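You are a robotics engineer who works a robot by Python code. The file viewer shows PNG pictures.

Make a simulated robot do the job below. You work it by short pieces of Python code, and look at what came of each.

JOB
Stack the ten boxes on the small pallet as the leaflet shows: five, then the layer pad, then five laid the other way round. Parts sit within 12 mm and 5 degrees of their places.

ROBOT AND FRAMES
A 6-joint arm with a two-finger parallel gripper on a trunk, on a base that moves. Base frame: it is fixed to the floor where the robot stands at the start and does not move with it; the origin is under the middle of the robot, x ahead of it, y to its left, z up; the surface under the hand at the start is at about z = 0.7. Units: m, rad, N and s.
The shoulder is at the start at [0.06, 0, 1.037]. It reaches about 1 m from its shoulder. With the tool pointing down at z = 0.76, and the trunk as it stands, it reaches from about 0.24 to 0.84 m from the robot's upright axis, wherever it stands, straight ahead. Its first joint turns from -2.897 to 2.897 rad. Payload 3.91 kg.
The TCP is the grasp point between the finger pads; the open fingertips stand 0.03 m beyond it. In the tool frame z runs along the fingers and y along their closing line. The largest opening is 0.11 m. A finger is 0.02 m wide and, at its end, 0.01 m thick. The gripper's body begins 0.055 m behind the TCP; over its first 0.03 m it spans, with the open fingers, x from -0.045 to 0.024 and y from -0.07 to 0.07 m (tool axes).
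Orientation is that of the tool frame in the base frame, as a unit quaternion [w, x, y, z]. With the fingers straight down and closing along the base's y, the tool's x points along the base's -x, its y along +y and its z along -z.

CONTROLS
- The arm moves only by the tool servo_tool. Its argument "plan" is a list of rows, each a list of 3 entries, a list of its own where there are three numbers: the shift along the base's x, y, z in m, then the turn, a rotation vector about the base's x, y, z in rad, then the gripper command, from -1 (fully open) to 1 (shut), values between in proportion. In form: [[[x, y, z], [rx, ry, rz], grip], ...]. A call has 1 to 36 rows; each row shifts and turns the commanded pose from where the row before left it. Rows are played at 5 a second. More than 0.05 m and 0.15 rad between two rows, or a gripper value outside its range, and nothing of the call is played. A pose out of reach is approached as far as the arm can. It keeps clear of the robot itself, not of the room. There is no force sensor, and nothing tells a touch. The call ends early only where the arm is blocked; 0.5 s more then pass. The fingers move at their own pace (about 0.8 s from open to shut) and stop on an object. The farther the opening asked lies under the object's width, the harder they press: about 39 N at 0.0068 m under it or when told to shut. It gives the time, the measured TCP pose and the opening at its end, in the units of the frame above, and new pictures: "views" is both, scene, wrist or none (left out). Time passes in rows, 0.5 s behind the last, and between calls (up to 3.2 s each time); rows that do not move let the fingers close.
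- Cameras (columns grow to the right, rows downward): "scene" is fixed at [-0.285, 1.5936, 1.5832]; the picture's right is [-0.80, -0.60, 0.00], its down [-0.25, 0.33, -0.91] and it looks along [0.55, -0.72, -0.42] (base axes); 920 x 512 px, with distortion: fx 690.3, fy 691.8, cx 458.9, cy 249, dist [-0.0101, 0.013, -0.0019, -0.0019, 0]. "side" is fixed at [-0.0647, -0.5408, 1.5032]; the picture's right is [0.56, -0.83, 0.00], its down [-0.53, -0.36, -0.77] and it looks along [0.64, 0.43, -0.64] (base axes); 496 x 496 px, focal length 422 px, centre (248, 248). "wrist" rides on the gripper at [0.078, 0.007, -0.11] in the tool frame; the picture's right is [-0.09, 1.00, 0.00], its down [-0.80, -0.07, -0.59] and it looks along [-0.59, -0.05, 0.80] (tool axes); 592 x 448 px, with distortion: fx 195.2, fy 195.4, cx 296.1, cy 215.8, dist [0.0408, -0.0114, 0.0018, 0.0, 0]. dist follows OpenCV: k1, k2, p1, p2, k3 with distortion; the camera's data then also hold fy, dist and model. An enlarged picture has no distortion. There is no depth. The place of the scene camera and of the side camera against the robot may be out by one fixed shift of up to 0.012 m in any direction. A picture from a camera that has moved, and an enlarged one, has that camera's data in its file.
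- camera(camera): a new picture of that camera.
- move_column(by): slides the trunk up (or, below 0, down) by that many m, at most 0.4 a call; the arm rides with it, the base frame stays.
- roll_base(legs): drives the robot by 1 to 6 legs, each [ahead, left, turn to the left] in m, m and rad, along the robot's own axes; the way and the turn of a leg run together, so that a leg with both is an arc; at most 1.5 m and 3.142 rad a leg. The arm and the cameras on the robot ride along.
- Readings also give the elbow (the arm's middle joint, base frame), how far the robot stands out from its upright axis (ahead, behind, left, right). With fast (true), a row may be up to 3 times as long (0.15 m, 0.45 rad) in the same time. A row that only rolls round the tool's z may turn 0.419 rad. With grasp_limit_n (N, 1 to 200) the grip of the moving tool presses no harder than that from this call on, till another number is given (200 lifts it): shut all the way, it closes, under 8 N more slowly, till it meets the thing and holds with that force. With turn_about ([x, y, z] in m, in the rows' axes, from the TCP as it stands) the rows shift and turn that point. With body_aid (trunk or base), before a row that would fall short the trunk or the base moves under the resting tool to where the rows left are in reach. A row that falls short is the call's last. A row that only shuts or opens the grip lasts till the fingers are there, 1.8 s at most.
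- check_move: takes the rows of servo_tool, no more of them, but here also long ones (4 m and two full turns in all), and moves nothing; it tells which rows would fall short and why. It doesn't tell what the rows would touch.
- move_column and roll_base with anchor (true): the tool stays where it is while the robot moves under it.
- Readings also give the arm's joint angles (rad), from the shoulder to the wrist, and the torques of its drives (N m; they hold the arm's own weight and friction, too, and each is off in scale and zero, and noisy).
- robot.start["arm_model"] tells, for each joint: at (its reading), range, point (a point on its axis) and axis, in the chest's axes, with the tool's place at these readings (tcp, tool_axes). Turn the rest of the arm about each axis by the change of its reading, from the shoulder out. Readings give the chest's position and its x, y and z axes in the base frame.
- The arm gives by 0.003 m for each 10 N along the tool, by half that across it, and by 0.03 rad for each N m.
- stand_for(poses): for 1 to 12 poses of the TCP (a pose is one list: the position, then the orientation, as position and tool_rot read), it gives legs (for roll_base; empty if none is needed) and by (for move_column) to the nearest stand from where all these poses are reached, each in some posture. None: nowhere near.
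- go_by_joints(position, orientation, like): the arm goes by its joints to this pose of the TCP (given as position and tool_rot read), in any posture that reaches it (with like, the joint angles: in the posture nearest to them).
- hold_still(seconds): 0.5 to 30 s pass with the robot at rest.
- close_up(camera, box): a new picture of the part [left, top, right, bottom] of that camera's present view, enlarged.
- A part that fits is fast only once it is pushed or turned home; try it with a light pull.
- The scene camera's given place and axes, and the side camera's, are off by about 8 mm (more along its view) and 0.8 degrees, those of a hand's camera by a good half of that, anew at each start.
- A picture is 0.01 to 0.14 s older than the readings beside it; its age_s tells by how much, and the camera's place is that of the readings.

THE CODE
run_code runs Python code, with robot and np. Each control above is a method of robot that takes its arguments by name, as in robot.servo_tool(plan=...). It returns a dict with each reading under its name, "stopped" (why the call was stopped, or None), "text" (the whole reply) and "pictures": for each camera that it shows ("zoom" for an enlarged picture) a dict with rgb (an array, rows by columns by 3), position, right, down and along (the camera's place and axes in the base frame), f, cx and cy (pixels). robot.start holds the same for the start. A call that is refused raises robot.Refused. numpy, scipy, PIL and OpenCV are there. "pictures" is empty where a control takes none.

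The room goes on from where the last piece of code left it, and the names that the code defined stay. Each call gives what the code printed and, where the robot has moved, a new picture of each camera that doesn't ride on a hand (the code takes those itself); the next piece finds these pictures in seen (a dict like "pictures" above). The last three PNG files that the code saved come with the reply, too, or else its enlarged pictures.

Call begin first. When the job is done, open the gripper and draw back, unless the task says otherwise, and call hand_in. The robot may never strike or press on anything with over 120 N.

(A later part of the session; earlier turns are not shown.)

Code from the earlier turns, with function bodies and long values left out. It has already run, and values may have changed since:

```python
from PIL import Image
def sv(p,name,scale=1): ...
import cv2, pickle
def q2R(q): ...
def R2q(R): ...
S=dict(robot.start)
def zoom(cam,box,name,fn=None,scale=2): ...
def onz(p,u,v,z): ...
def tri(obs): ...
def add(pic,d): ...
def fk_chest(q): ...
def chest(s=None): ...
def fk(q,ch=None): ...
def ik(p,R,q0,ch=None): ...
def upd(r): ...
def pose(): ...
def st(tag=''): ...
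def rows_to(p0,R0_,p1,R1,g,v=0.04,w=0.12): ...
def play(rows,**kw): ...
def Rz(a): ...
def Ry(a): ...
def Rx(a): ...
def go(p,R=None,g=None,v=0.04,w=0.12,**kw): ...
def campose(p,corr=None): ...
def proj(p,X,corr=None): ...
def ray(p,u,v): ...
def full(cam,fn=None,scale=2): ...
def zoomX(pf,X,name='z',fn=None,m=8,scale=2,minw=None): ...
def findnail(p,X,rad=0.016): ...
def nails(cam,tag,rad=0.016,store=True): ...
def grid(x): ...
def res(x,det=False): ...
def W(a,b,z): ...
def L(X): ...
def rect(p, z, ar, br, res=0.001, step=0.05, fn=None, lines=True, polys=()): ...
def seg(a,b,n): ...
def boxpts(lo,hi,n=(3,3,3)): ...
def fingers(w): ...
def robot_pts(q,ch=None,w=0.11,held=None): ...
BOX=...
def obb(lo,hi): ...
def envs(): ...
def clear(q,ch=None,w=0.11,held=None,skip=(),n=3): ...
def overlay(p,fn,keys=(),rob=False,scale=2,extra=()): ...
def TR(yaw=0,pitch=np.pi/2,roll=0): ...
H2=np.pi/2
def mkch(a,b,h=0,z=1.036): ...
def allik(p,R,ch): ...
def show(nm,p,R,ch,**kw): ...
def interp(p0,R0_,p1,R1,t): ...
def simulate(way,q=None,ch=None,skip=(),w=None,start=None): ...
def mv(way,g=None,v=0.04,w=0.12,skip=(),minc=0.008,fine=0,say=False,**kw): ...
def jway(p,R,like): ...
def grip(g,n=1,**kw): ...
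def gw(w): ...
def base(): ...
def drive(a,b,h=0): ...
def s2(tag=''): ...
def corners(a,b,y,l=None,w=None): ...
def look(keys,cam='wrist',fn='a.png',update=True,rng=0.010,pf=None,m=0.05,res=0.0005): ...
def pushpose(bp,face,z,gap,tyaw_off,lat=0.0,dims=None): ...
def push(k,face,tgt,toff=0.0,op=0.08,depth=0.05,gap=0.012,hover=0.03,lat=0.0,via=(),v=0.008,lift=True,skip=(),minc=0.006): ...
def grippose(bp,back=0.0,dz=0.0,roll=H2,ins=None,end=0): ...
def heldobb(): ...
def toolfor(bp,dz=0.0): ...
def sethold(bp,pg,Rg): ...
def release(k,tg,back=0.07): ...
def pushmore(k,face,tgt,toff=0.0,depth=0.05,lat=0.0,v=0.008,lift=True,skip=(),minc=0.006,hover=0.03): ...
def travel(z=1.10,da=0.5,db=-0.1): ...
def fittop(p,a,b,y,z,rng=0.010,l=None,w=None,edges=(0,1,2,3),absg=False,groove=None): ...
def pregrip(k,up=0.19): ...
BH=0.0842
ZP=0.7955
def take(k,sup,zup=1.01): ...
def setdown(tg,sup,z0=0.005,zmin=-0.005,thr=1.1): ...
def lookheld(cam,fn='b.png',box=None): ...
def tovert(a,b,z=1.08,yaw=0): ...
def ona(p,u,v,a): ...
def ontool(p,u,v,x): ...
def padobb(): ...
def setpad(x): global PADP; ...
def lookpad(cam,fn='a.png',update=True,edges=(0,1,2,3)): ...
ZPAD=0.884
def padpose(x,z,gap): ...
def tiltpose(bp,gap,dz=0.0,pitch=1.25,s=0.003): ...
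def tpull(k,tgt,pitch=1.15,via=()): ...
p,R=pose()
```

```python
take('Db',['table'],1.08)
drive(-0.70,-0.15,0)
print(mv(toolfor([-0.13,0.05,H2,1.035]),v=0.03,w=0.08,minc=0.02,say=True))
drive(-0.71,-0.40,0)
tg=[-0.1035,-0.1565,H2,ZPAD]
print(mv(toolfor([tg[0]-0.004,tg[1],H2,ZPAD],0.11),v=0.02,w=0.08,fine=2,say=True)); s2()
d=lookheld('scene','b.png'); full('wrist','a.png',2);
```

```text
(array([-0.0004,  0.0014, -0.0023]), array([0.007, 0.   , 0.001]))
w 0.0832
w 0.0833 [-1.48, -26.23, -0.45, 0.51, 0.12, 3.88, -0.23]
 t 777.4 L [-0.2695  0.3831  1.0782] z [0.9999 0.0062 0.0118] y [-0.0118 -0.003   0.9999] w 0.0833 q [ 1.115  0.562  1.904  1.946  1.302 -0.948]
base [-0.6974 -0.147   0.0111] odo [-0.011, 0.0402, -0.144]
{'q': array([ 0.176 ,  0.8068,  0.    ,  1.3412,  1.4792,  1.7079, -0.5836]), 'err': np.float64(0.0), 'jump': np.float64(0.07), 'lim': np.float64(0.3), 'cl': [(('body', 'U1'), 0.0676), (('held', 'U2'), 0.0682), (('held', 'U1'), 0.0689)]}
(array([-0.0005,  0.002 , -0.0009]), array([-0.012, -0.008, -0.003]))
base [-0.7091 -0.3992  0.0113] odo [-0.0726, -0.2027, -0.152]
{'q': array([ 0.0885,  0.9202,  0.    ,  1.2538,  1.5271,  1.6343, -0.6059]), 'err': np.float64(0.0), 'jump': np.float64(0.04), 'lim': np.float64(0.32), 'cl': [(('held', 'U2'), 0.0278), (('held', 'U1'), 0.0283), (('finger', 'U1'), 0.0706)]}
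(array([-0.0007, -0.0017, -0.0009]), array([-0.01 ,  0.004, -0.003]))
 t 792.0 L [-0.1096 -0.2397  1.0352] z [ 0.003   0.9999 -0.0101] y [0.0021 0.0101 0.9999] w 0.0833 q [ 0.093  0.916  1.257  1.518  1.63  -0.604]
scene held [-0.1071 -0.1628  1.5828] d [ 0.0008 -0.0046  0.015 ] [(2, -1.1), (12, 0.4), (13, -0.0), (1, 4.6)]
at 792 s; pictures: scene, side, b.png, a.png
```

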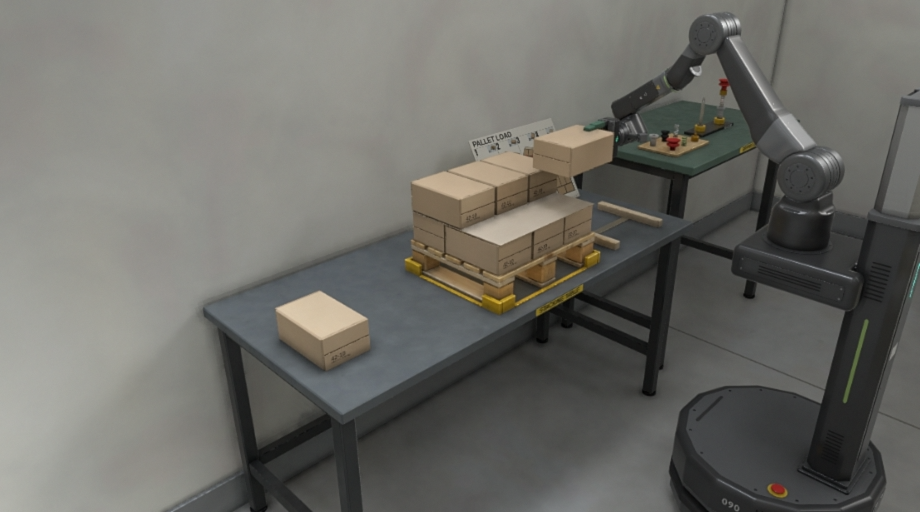

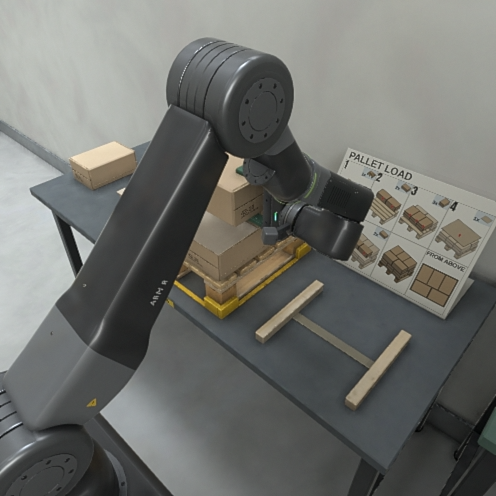

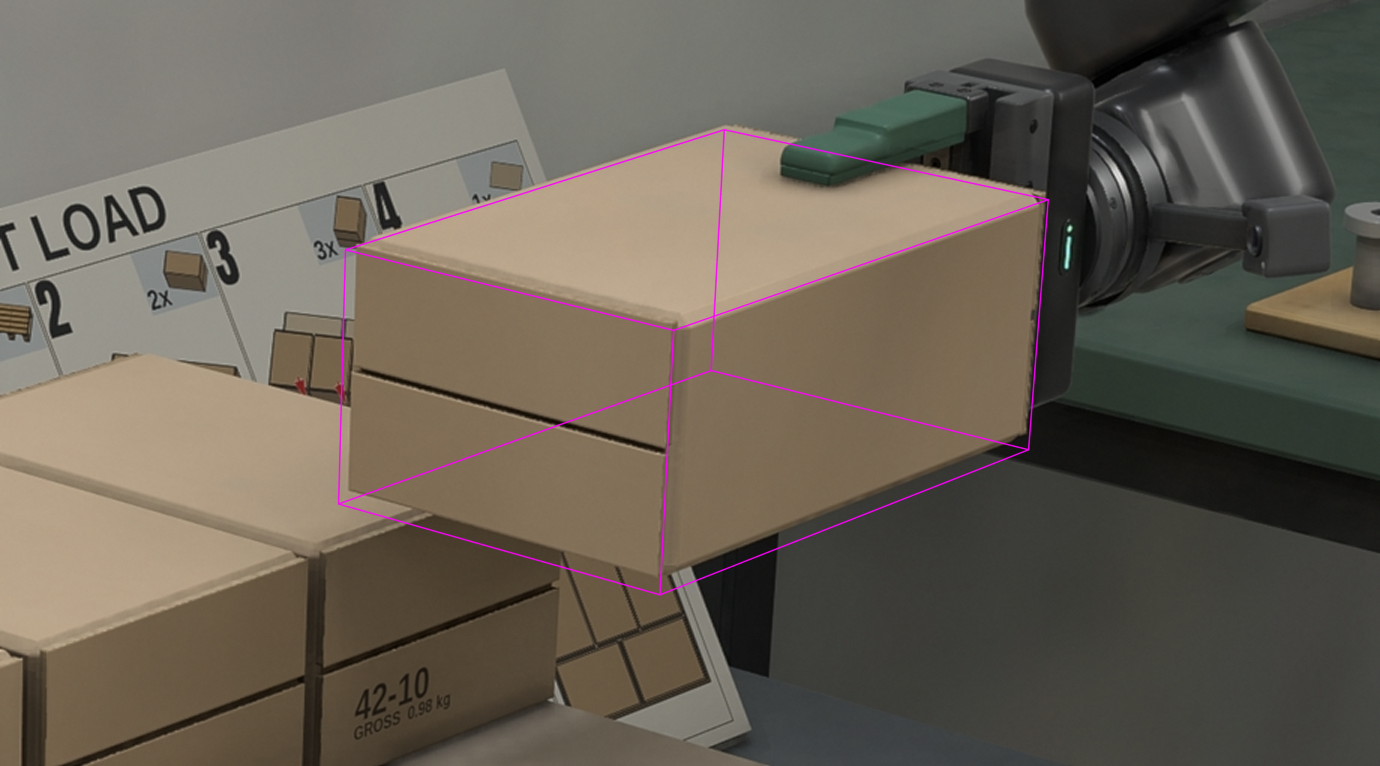

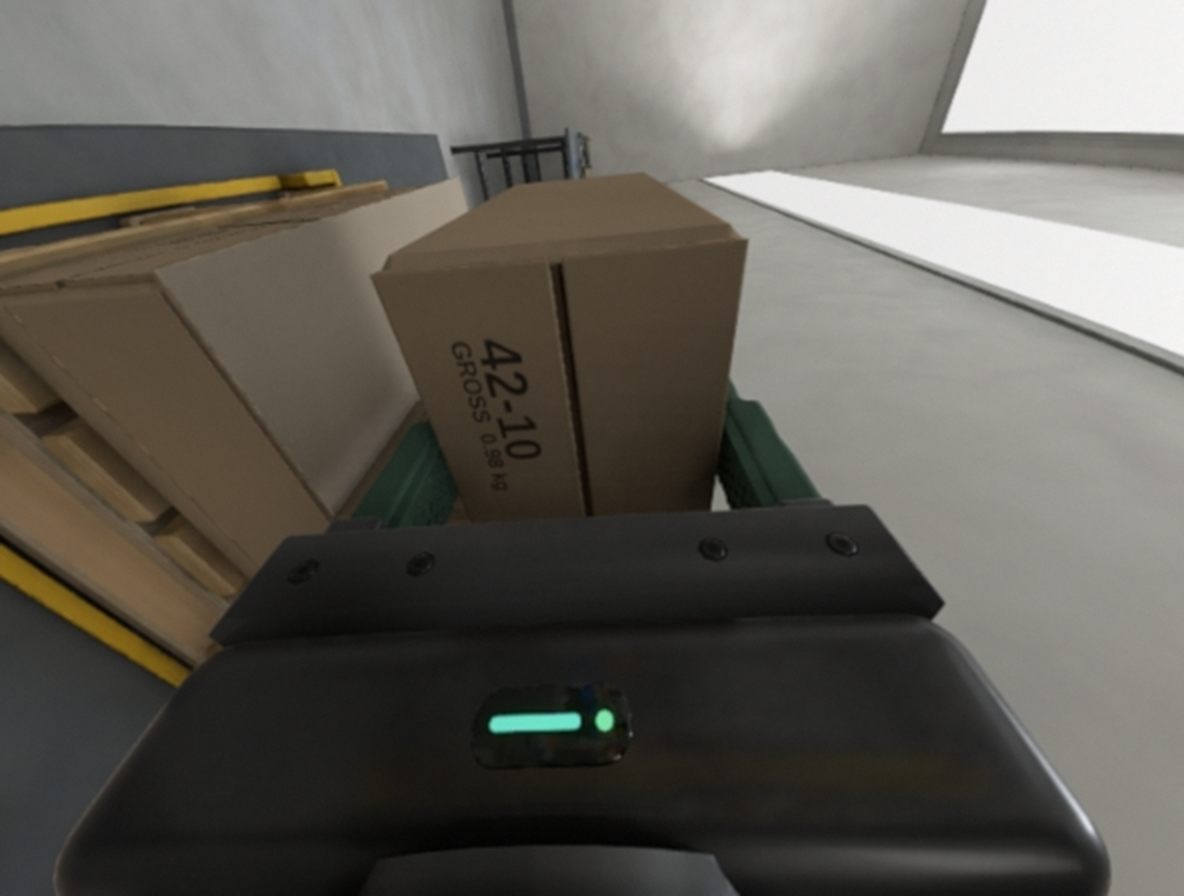

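```python
print(mv(toolfor([tg[0]-0.004,tg[1],H2,ZPAD],0.015),v=0.012,fine=1,minc=0.005))
setdown(tg,['pad','L4','L3','L5'],z0=0.005,zmin=-0.005); release('U4',tg)
p,R=pose(); mv([(p+[0,0,0.19],R),(W(-0.105,-0.17,1.15),TR(H2))],v=0.045,w=0.14,minc=0.01)
look(['U4'],'wrist','a.png',rng=0.007);
```

```text
(array([-0.0008,  0.0006, -0.0001]), array([-0.   , -0.003,  0.003]))
(array([-0.0007, -0.0004,  0.    ]), array([0.003, 0.004, 0.001]))
setdown [(0.0018, 0.04), (0.001, 0.11), (-0.0003, 0.82), (-0.0007, 2.5)]
wrist U4 [-0.1045 -0.1587  1.5732] deg 90.1 d [-0.001  -0.0022  0.0024] [(13, -0.2), (13, -0.2), (13, -0.2), (12, -0.1)]
at 806 s; pictures: scene, side, a.png
```

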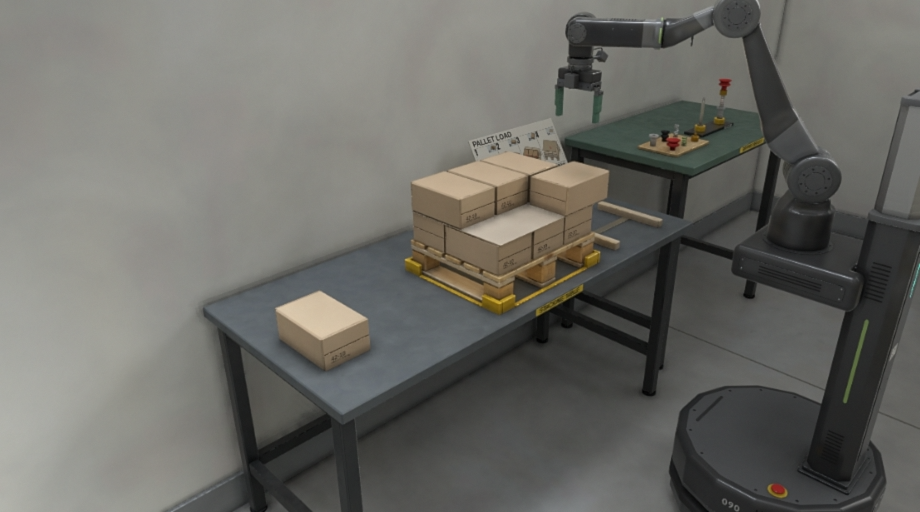

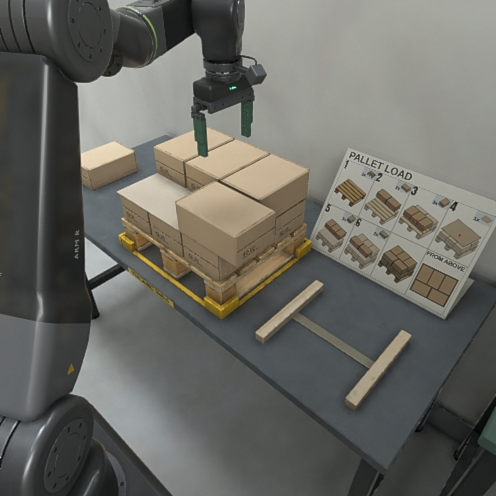

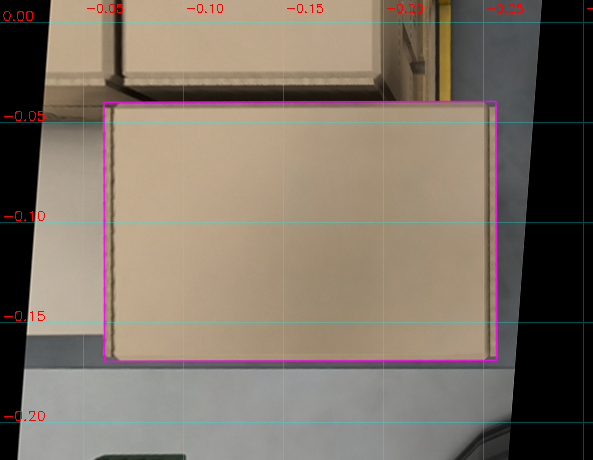

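```python
push('U4',0,[-0.1038,-0.08,H2],op=0.075,lift=False); lookpad('scene',None,False,(0,1))
pushmore('U4',0,[-0.1032,0.0,H2],lift=False); lookpad('scene',None,False,(0,1)); print(S['joint torques'])
pushmore('U4',0,[-0.0995,0.0995,H2])
mv((W(-0.15,-0.1,1.14),TR(0.8)),g=-1); drive(-0.62,0.1,0)
mv((W(-0.07,0.08,1.22),TR())); look(['U4','U3','U2'],'wrist','a.png',rng=0.005,update=False); lookpad('scene',None,False,(0,3)); lookpad('side',None,False,(0,3))
```

```text
down (array([ 0.001 , -0.0005,  0.0003]), array([ 0.004, -0.002,  0.003])) 0.0753
pushed (array([-0.0007, -0.0009,  0.0007]), array([-0.007,  0.005, -0.003]))
scene pad [ 0.0009 -0.0002  0.0123] [(10, -0.1), (12, -0.2), (0, 0.0), (0, 0.0)]
pushed (array([ 0.0006, -0.0013,  0.0008]), array([0.   , 0.   , 0.003]))
scene pad [0.0015 0.0003 0.0038] [(13, -0.1), (12, -0.0), (0, 0.0), (0, 0.0)]
[-2.5, -24.79, -0.77, -9.28, -0.64, -0.7, -0.17]
pushed (array([-0.0003,  0.0011, -0.0008]), array([0.   , 0.   , 0.003]))
base [-0.6254  0.1004  0.0274] odo [0.0969, 0.2732, -0.131]
wrist U4 [-0.0972  0.1008  1.5768] deg 90.3 d [0.0023 0.0013 0.006 ] [(13, -0.1), (13, -0.4), (13, -0.1), (11, -0.2)]
wrist U3 [0.0691 0.1357 0.0042] deg 0.2 d [ 0.0027  0.0009 -0.0003] [(13, -0.5), (13, -0.1), (13, -0.6), (13, -0.1)]
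wrist U2 [ 0.0683  0.0005 -0.0022] deg -0.1 d [ 0.0025  0.0015 -0.0006] [(13, -0.5), (13, -0.0), (13, -0.5), (13, -0.0)]
scene pad [0.0011 0.0004 0.0027] [(13, -0.0), (0, 0.0), (0, 0.0), (7, -0.0)]
side pad [0.0001 0.0036 0.0013] [(12, -0.0), (0, 0.0), (0, 0.0), (7, 0.2)]
at 828 s; pictures: scene, side, a.png
```

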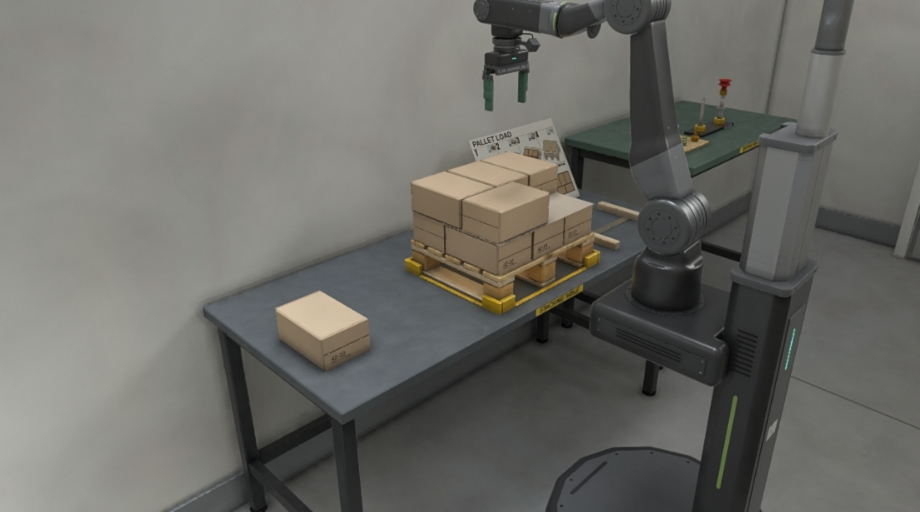

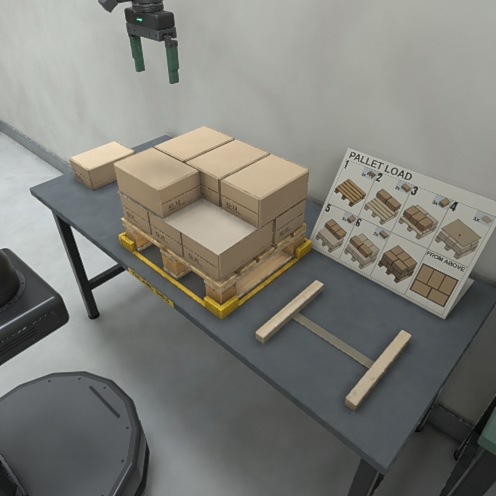

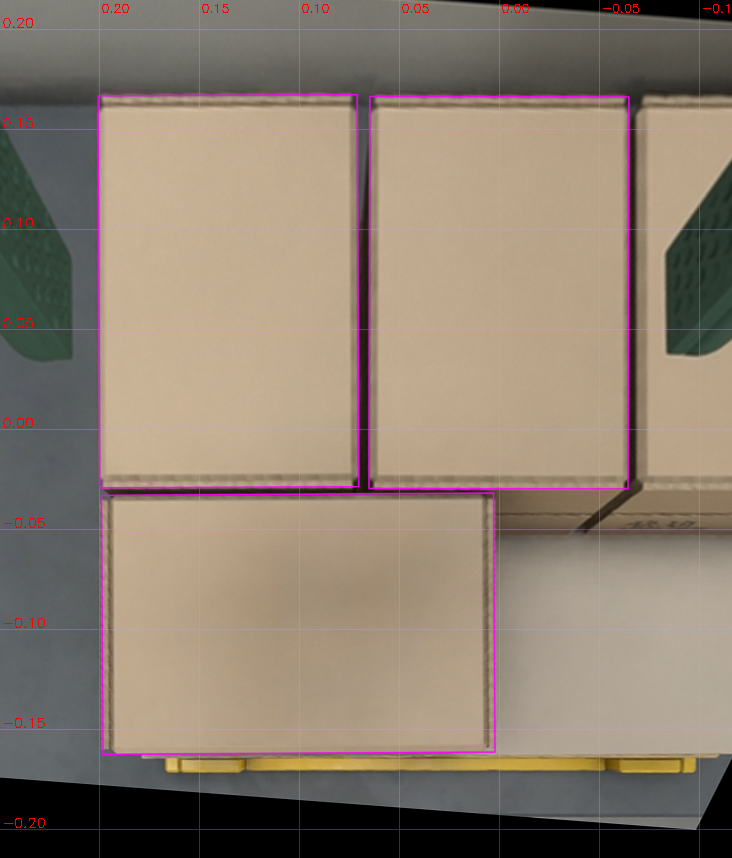

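```python
BOX['U4'][:3]=[-0.099,0.100,H2+0.004]; setpad([0,0.002,0.003])
travel(1.17,0.5,-0.05); drive(-0.65,0.66,0)
mv((W(0.0,0.605,1.02),TR())); look(['Eb'],'wrist',None)
push('Eb',2,[-0.1895,0.603,0.003],gap=0.014,v=0.01)
mv((W(-0.17,0.60,1.02),TR()),g=-1)
drive(-0.70,0.88,0)
mv((W(-0.17,0.603,1.00),TR())); look(['Eb'],'wrist','a.png')
pregrip('Eb',0.27)
```

```text
base [-0.6529  0.6771  0.0393] odo [0.1576, 0.8483, -0.118]
wrist Eb [0.0196 0.6045 0.0027] deg 0.2 d [ 0.0032 -0.001  -0.0006] [(13, 0.4), (13, 0.3), (13, 0.4), (13, 0.3)]
down (array([ 0.0006, -0.0009,  0.0012]), array([ 0.004, -0.   , -0.   ])) 0.08
pushed (array([ 0.0031, -0.0005, -0.0012]), array([ 0.002, -0.   , -0.001]))
base [-0.6998  0.8823 -0.0009] odo [0.1464, 1.0588, -0.159]
wrist Eb [-0.1887  0.6047  0.0026] deg 0.1 d [ 0.0008  0.0017 -0.0004] [(13, -0.2), (10, -0.2), (13, -0.2), (13, -0.2)]
(array([ 0.0003, -0.0001, -0.0021]), array([ 0.003, -0.001, -0.001]))
(array([-0.0002,  0.0026, -0.0013]), array([-0.004,  0.002, -0.   ]))
 t 859.9 L [-0.344   0.6069  0.7408] z [ 1.      0.0023 -0.0017] y [0.0017 0.0041 1.    ] w 0.1098 q [ 1.304  1.557  1.663  1.834  1.59  -1.651]
at 860 s; pictures: scene, side, a.png, b.png
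```

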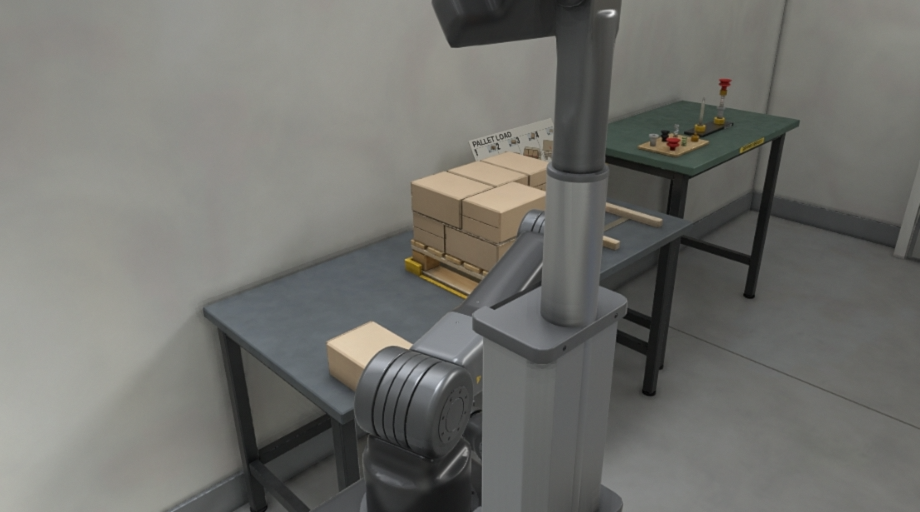

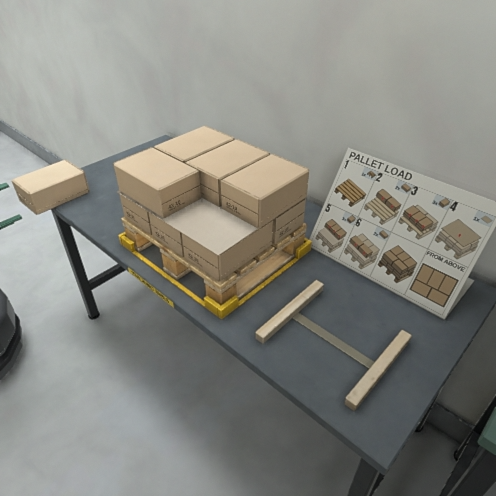

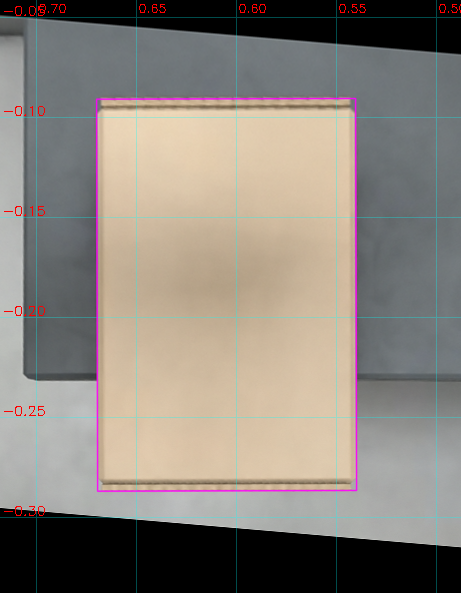

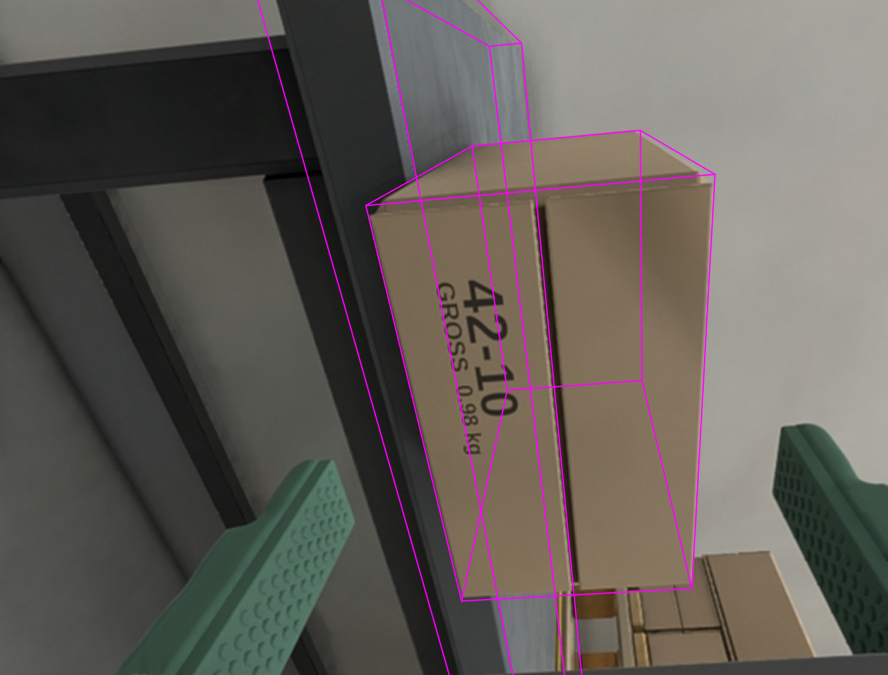

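```python
take('Eb',['table'],1.09)
drive(-0.70,-0.15,0)
print(mv(toolfor([-0.13,0.05,H2,1.04]),v=0.03,w=0.08,minc=0.02))
drive(-0.71,-0.40,0)
tg=[-0.103,-0.1565,H2,ZPAD]
print(mv(toolfor([tg[0]-0.004,tg[1],H2,ZPAD],0.11),v=0.02,w=0.08,fine=2,say=True)); s2()
d=lookheld('scene','b.png'); full('wrist','a.png',2);
```

```text
(array([-0.0002, -0.0002,  0.0006]), array([ 0.004, -0.004,  0.002]))
w 0.0833
w 0.0834 [-1.28, -25.72, -0.54, 0.92, 0.0, 3.98, -0.14]
 t 868.6 L [-0.2677  0.6077  1.0907] z [1.     0.0003 0.0055] y [-0.0055 -0.0065  1.    ] w 0.0834 q [ 1.098  0.518  1.915  1.944  1.276 -0.915]
base [-0.7011 -0.1663 -0.0019] odo [-0.0223, 0.0227, -0.16]
(array([ 0.0039, -0.0003,  0.0017]), array([-0.011, -0.008, -0.004]))
base [-0.7103 -0.4003 -0.0034] odo [-0.0666, -0.2014, -0.162]
{'q': array([ 0.0676,  0.9237,  0.    ,  1.2493,  1.5326,  1.6279, -0.6046]), 'err': np.float64(0.0), 'jump': np.float64(0.04), 'lim': np.float64(0.35), 'cl': [(('held', 'U2'), 0.0277), (('held', 'U1'), 0.0281), (('held', 'U4'), 0.0657)]}
(array([0.0008, 0.0006, 0.0004]), array([-0.001,  0.   , -0.001]))
 t 882.6 L [-0.1072 -0.2358  1.0365] z [ 0.003   1.     -0.0014] y [-0.0001  0.0014  1.    ] w 0.0834 q [ 0.066  0.922  1.25   1.532  1.627 -0.604]
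scene held [-0.1042 -0.1553  1.5782] d [0.0019 0.0006 0.0081] [(0, 3.9), (0, 5.4), (13, 0.4), (13, 0.3)]
at 883 s; pictures: scene, side, b.png, a.png
```

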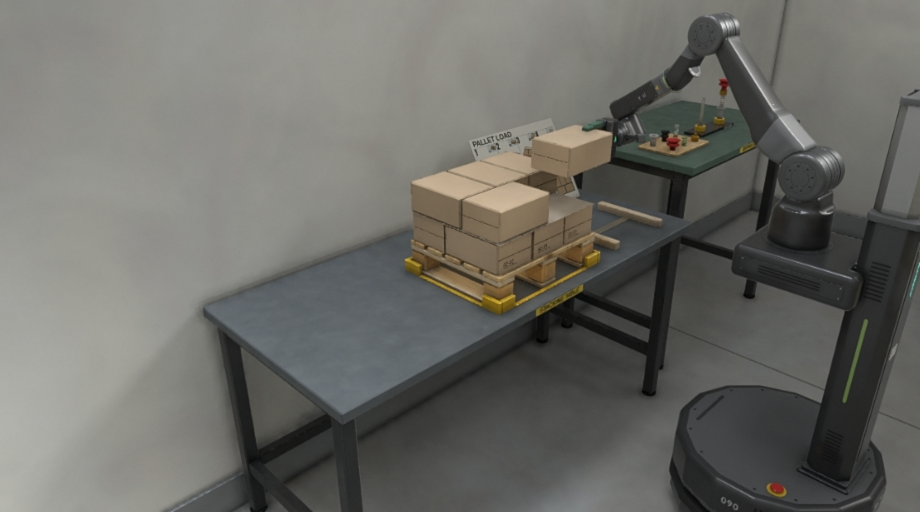

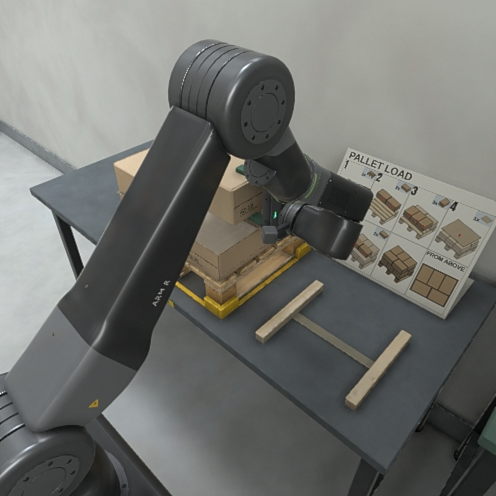

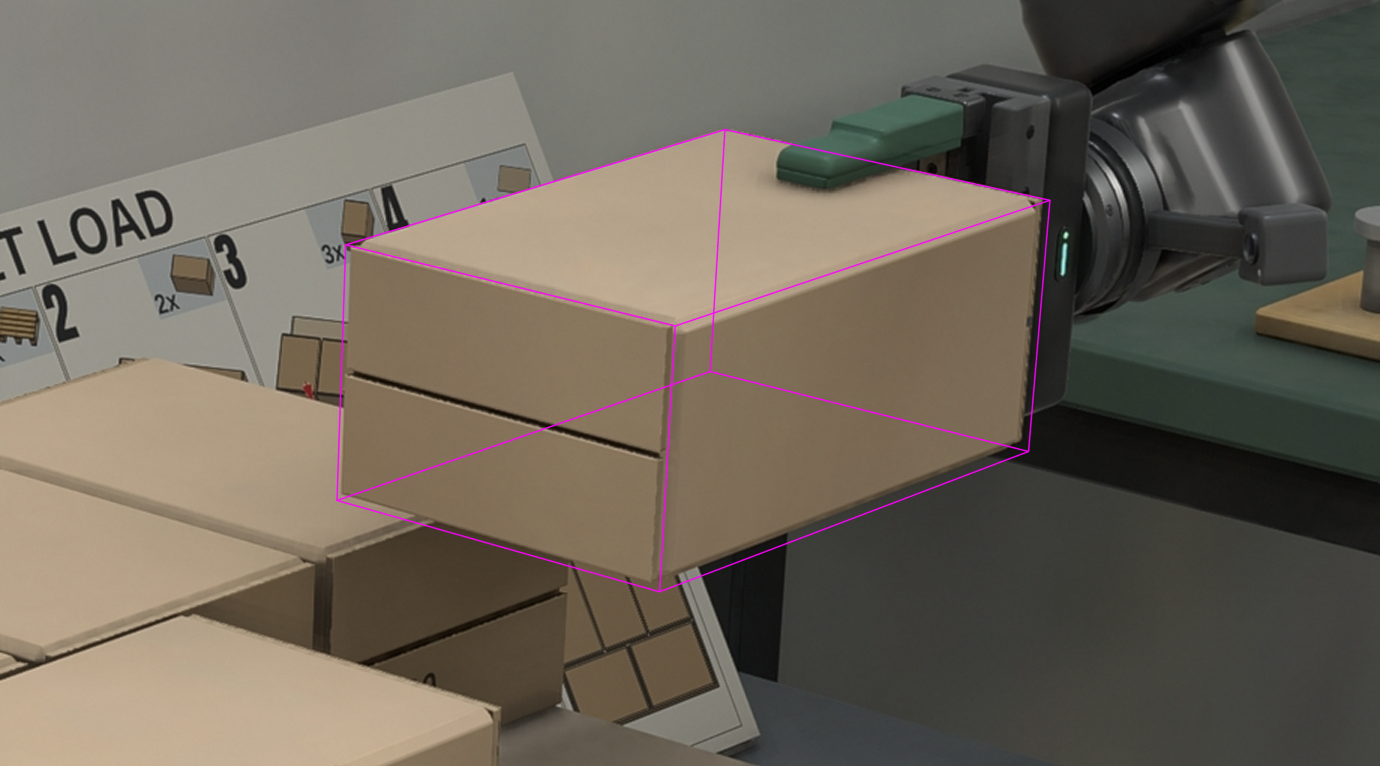

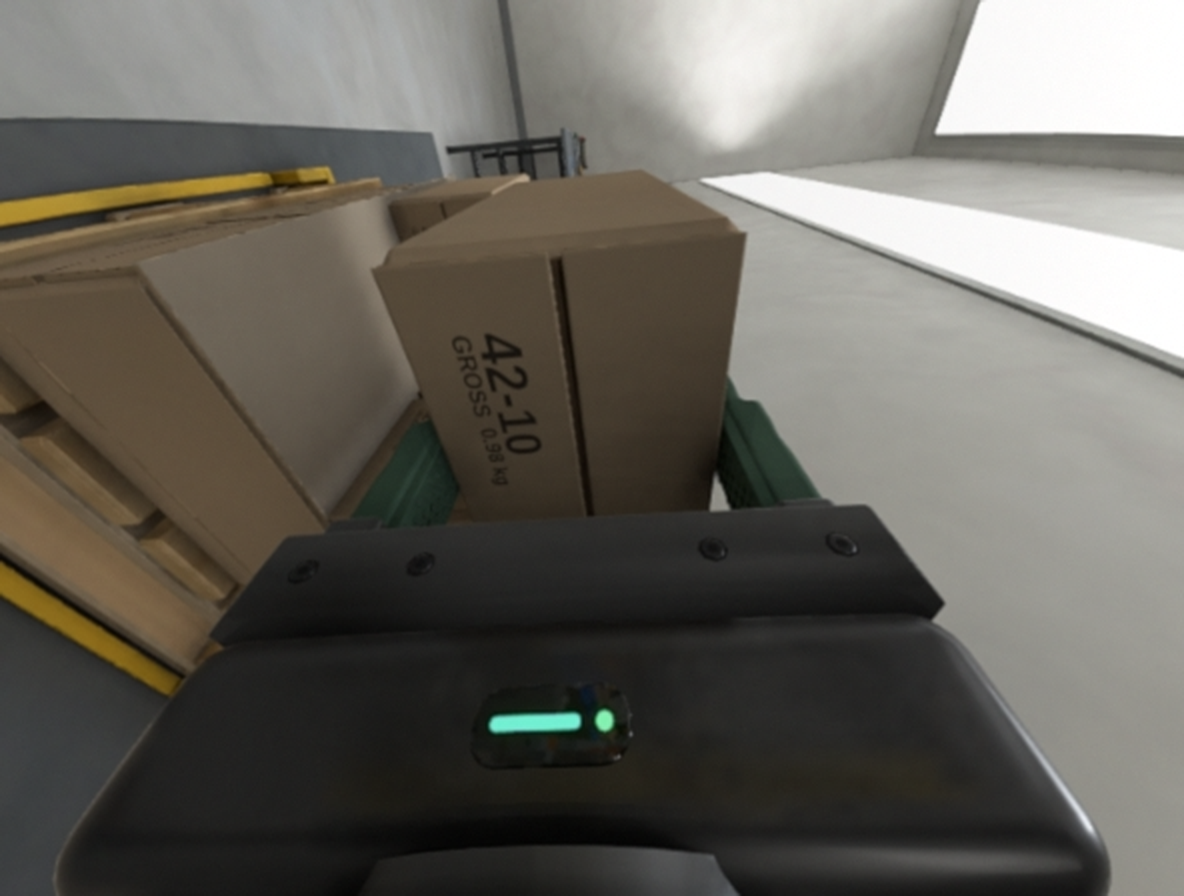

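```python
print(mv(toolfor([tg[0]-0.004,tg[1],H2,ZPAD],0.015),v=0.012,fine=1,minc=0.005))
setdown(tg,['pad','L4','L3','L5'],z0=0.005,zmin=-0.005); release('U5',tg)
p,R=pose(); mv([(p+[0,0,0.19],R),(W(-0.105,-0.17,1.15),TR(H2))],v=0.045,w=0.14,minc=0.01)
look(['U5'],'wrist',None,rng=0.007); assert abs(BOX['U5'][0]-tg[0])<0.005 and abs(BOX['U5'][1]-tg[1])<0.005
push('U5',0,[-0.0995,-0.099,H2],op=0.075,v=0.006)
mv((W(-0.15,-0.25,1.15),TR(0.8)),g=-1); drive(-0.62,0.05,0)
mv((W(-0.06,0.0,1.27),TR())); s2(); look(['U1','U2','U3','U4','U5'],'wrist','a.png',rng=0.005,update=False);
```

```text
(array([-0.0004, -0.0007,  0.0006]), array([-0.001,  0.   , -0.001]))
(array([ 0.0014, -0.0006,  0.0011]), array([ 0.004, -0.002,  0.001]))
setdown [(0.0041, 0.14), (0.0004, 0.16), (-0.0003, 0.11), (-0.0008, 1.24)]
wrist U5 [-0.1033 -0.1539  1.5678] deg 89.8 d [-0.0003  0.0026 -0.003 ] [(13, -0.0), (13, -0.0), (13, 0.0), (12, -0.0)]
down (array([ 0.0009,  0.0016, -0.0005]), array([ 0.003, -0.   , -0.004])) 0.0749
pushed (array([-0.0007, -0.0018,  0.0008]), array([-0.005, -0.007, -0.   ]))
base [-0.6178  0.0485 -0.0105] odo [0.0965, 0.2196, -0.17]
 t 913.1 L [-0.0594  0.0007  1.2704] z [ 0.004   0.0003 -1.    ] y [0.0017 1.     0.0003] w 0.1099 q [-0.045  0.426  0.934  0.     1.778  0.035]
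wrist U1 [ 0.0665 -0.1324 -0.0004] deg -0.0 d [-0.0005  0.0016 -0.0034] [(13, -0.6), (13, -0.1), (13, -0.6), (7, -0.0)]
wrist U2 [ 0.0664  0.0008 -0.0025] deg -0.1 d [ 0.0005  0.0018 -0.001 ] [(13, -0.7), (13, 0.0), (13, -0.7), (13, -0.0)]
wrist U3 [0.0674 0.1359 0.0036] deg 0.2 d [ 0.001   0.0011 -0.0009] [(13, -0.5), (8, -0.2), (10, -1.2), (13, -0.1)]
wrist U4 [-0.0993  0.1016  1.5717] deg 90.0 d [-0.0003  0.0016 -0.0031] [(13, -0.5), (5, 4.7), (13, -0.4), (13, 0.1)]
wrist U5 [-0.1014 -0.101   1.5795] deg 90.5 d [-0.0019 -0.002   0.0087] [(13, -0.2), (10, 2.0), (13, -0.2), (13, 0.2)]
at 913 s; pictures: scene, side, a.png
```

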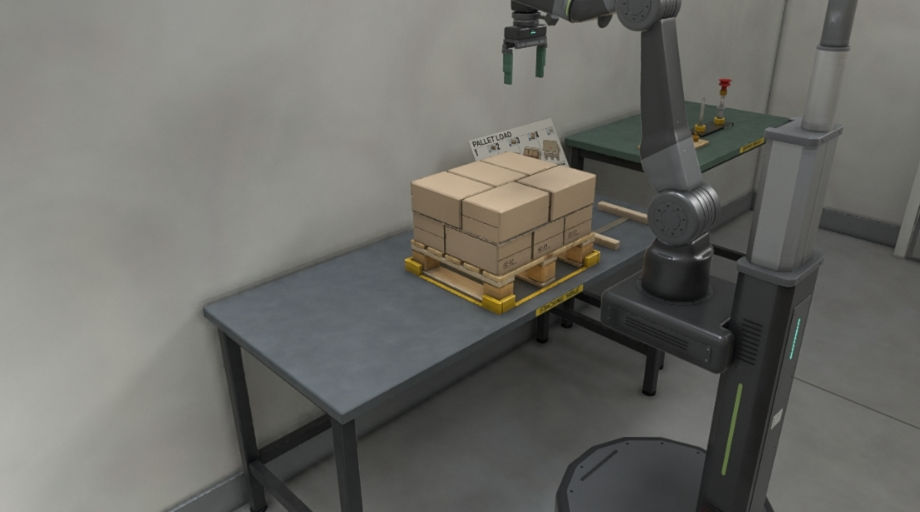

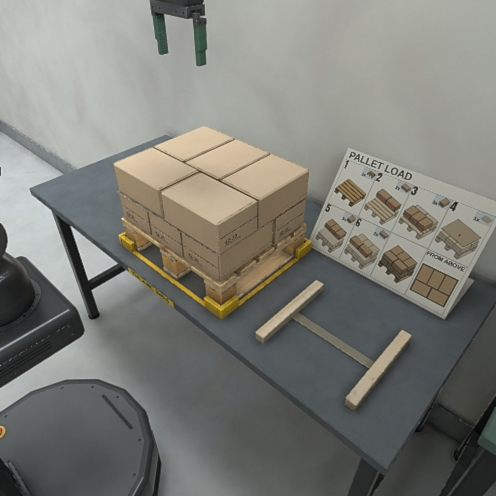

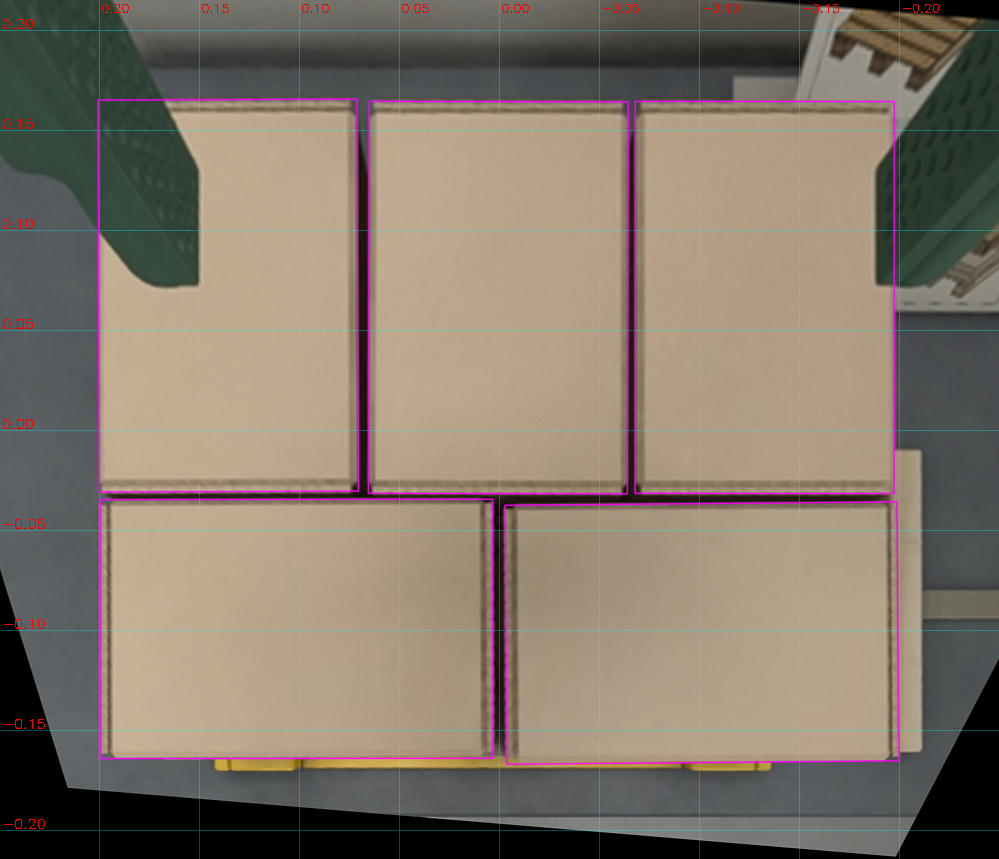

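```python
mv((W(-0.2,0.0,1.2),TR()),g=-1); drive(-0.85,-0.1,0); upd(robot.hold_still(seconds=3)); s2()
NOM={'L1':(0.0987,0.0987,H2,ZP),'L2':(0.0987,-0.0987,H2,ZP),'L3':(-0.0658,0,0,ZP),'L4':(-0.0658,-0.1316,0,ZP),'L5':(-0.0658,0.1316,0,ZP),
'U1':(0.0658,-0.1316,0,ZPAD),'U2':(0.0658,0,0,ZPAD),'U3':(0.0658,0.1316,0,ZPAD),'U4':(-0.0987,0.0987,H2,ZPAD),'U5':(-0.0987,-0.0987,H2,ZPAD)}
def marks(p,fn,sb,scale):
    im=cv2.resize(np.ascontiguousarray(p['rgb']),None,fx=scale,fy=scale,interpolation=cv2.INTER_CUBIC)
    def ln(A,B,c): cv2.polylines(im,[((proj(p,np.array([A,B]))*scale-.5)*16).astype(np.int32)],False,c,1,cv2.LINE_AA,4)
    for k,(a,b,y,z) in NOM.items():
        for c in corners(a,b,y):
            if c[0]<-0.15 or c[1]*sb>0.19: ln(W(*c,z),W(*c,z+BH),(255,0,255))
    for A,B in(((-0.17,-0.2025),(-0.17,0.2025)),((-0.17,sb*0.2025),(0.17,sb*0.2025))): ln(W(*A,ZP),W(*B,ZP),(0,255,255))
    Image.fromarray(im).save(fn)
marks(zoom('scene',[390,145,620,320],'z'),'a.png',1,1.6); marks(zoom('side',[105,115,320,330],'z'),'b.png',-1,2.2)
zoom('side',[165,195,310,340],'z','c.png',2);
```

```text
base [-0.8509 -0.0992 -0.0072] odo [-0.1587, 0.1158, -0.162]
 t 920.0 L [-0.4333 -0.1483  1.1995] z [-0.004  -0.0003 -1.    ] y [-0.0043  1.     -0.0003] w 0.1099 q [-0.052  0.112  1.501  0.     1.534  0.042]
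at 920 s; pictures: scene, side, a.png, b.png, c.png
```

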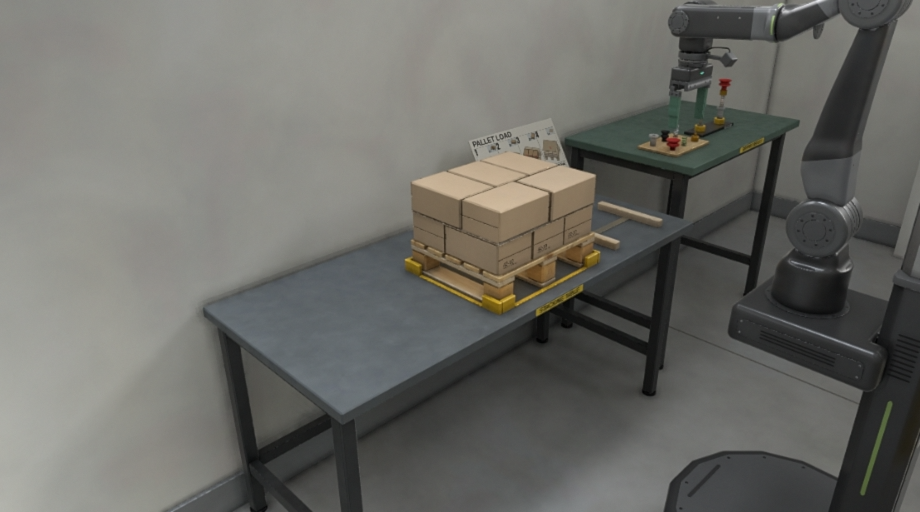

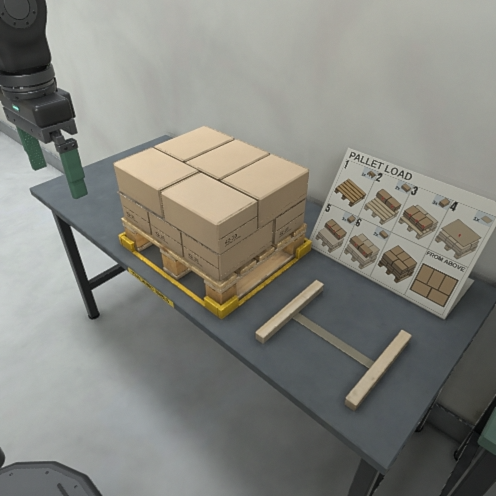

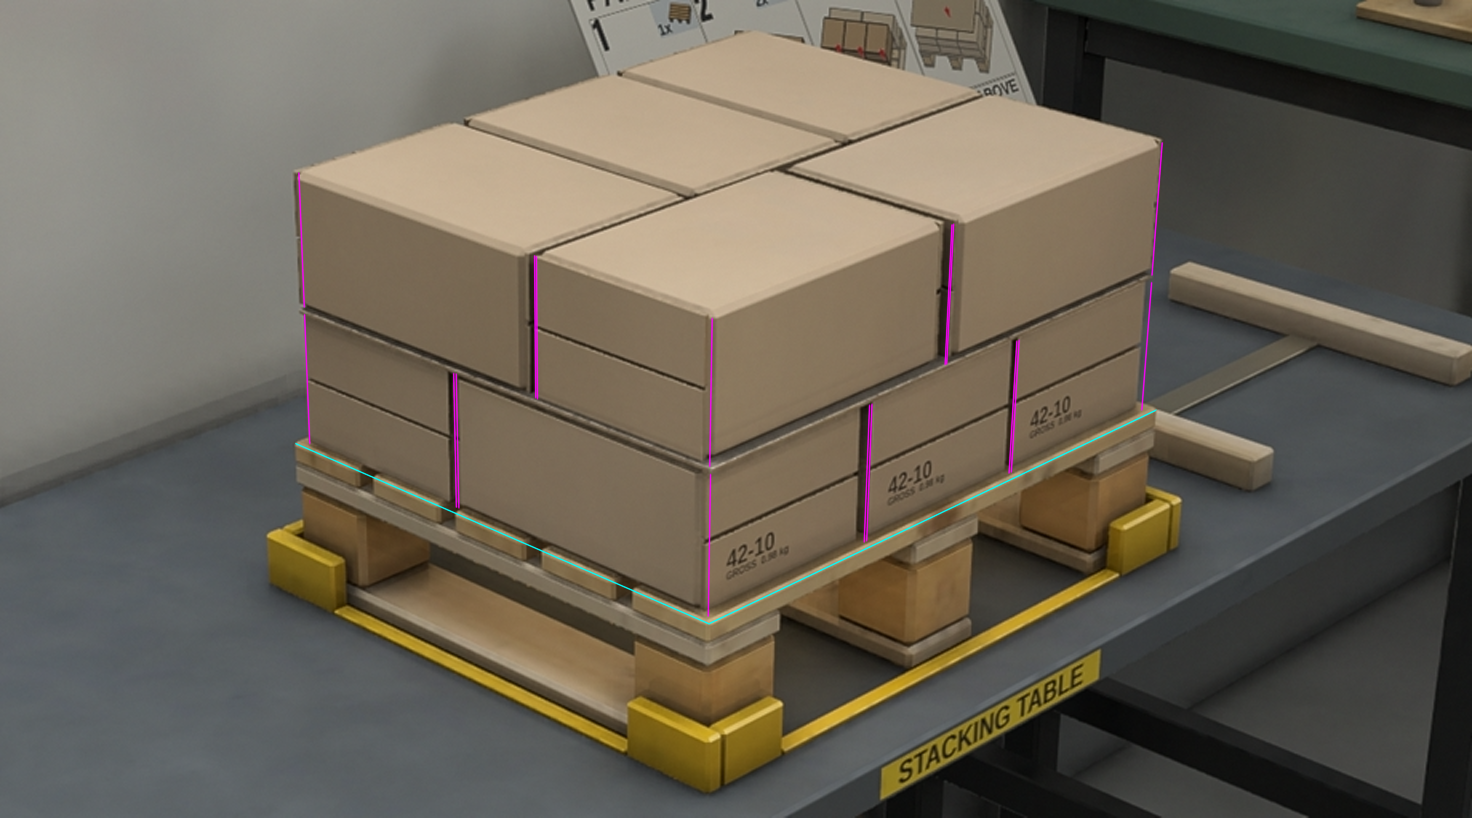

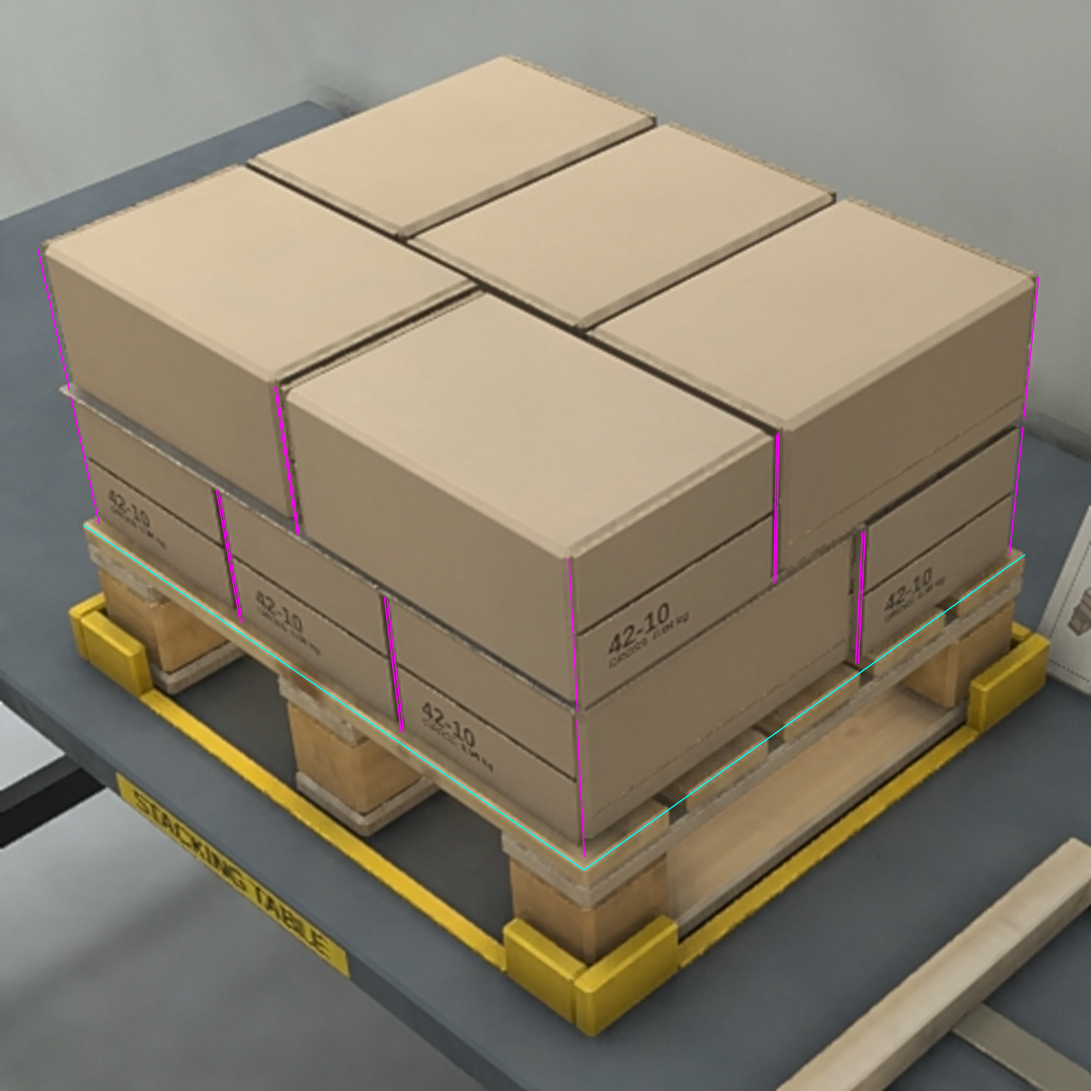

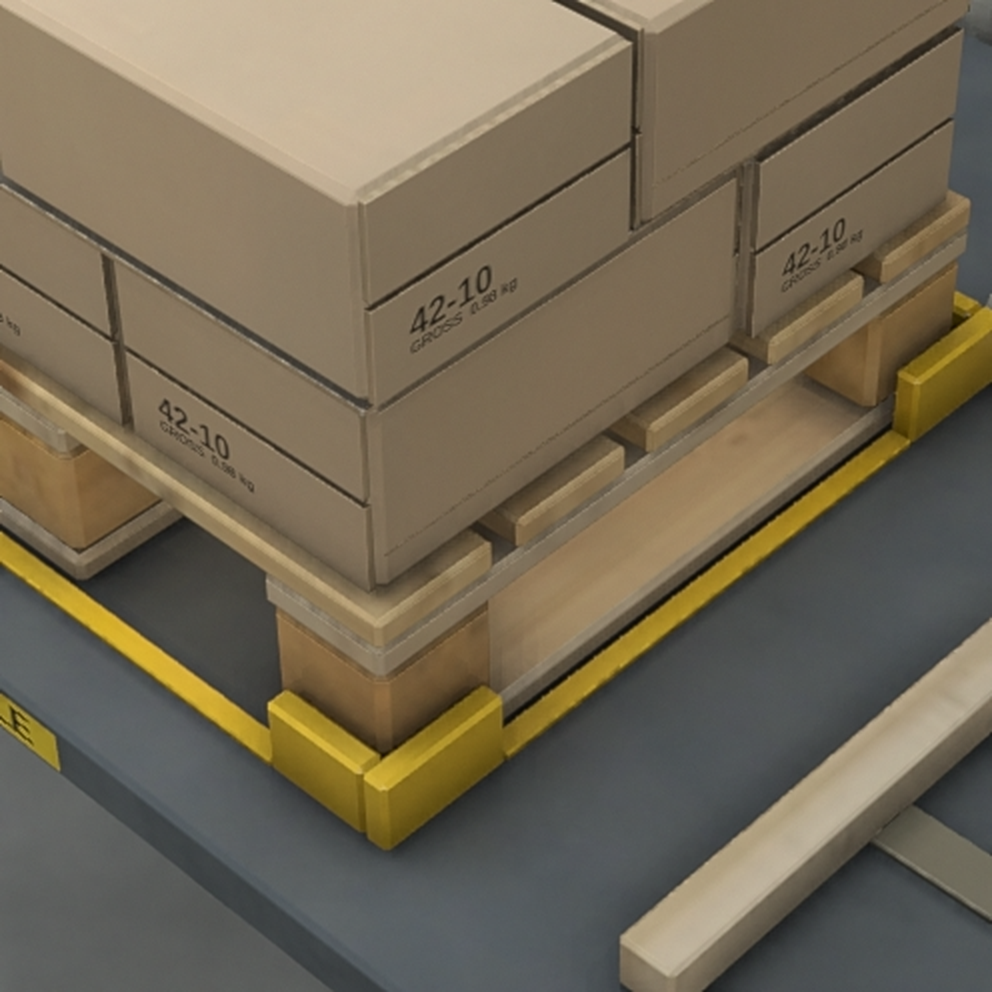

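Request:
hand_in()

```text
Handed in.
```

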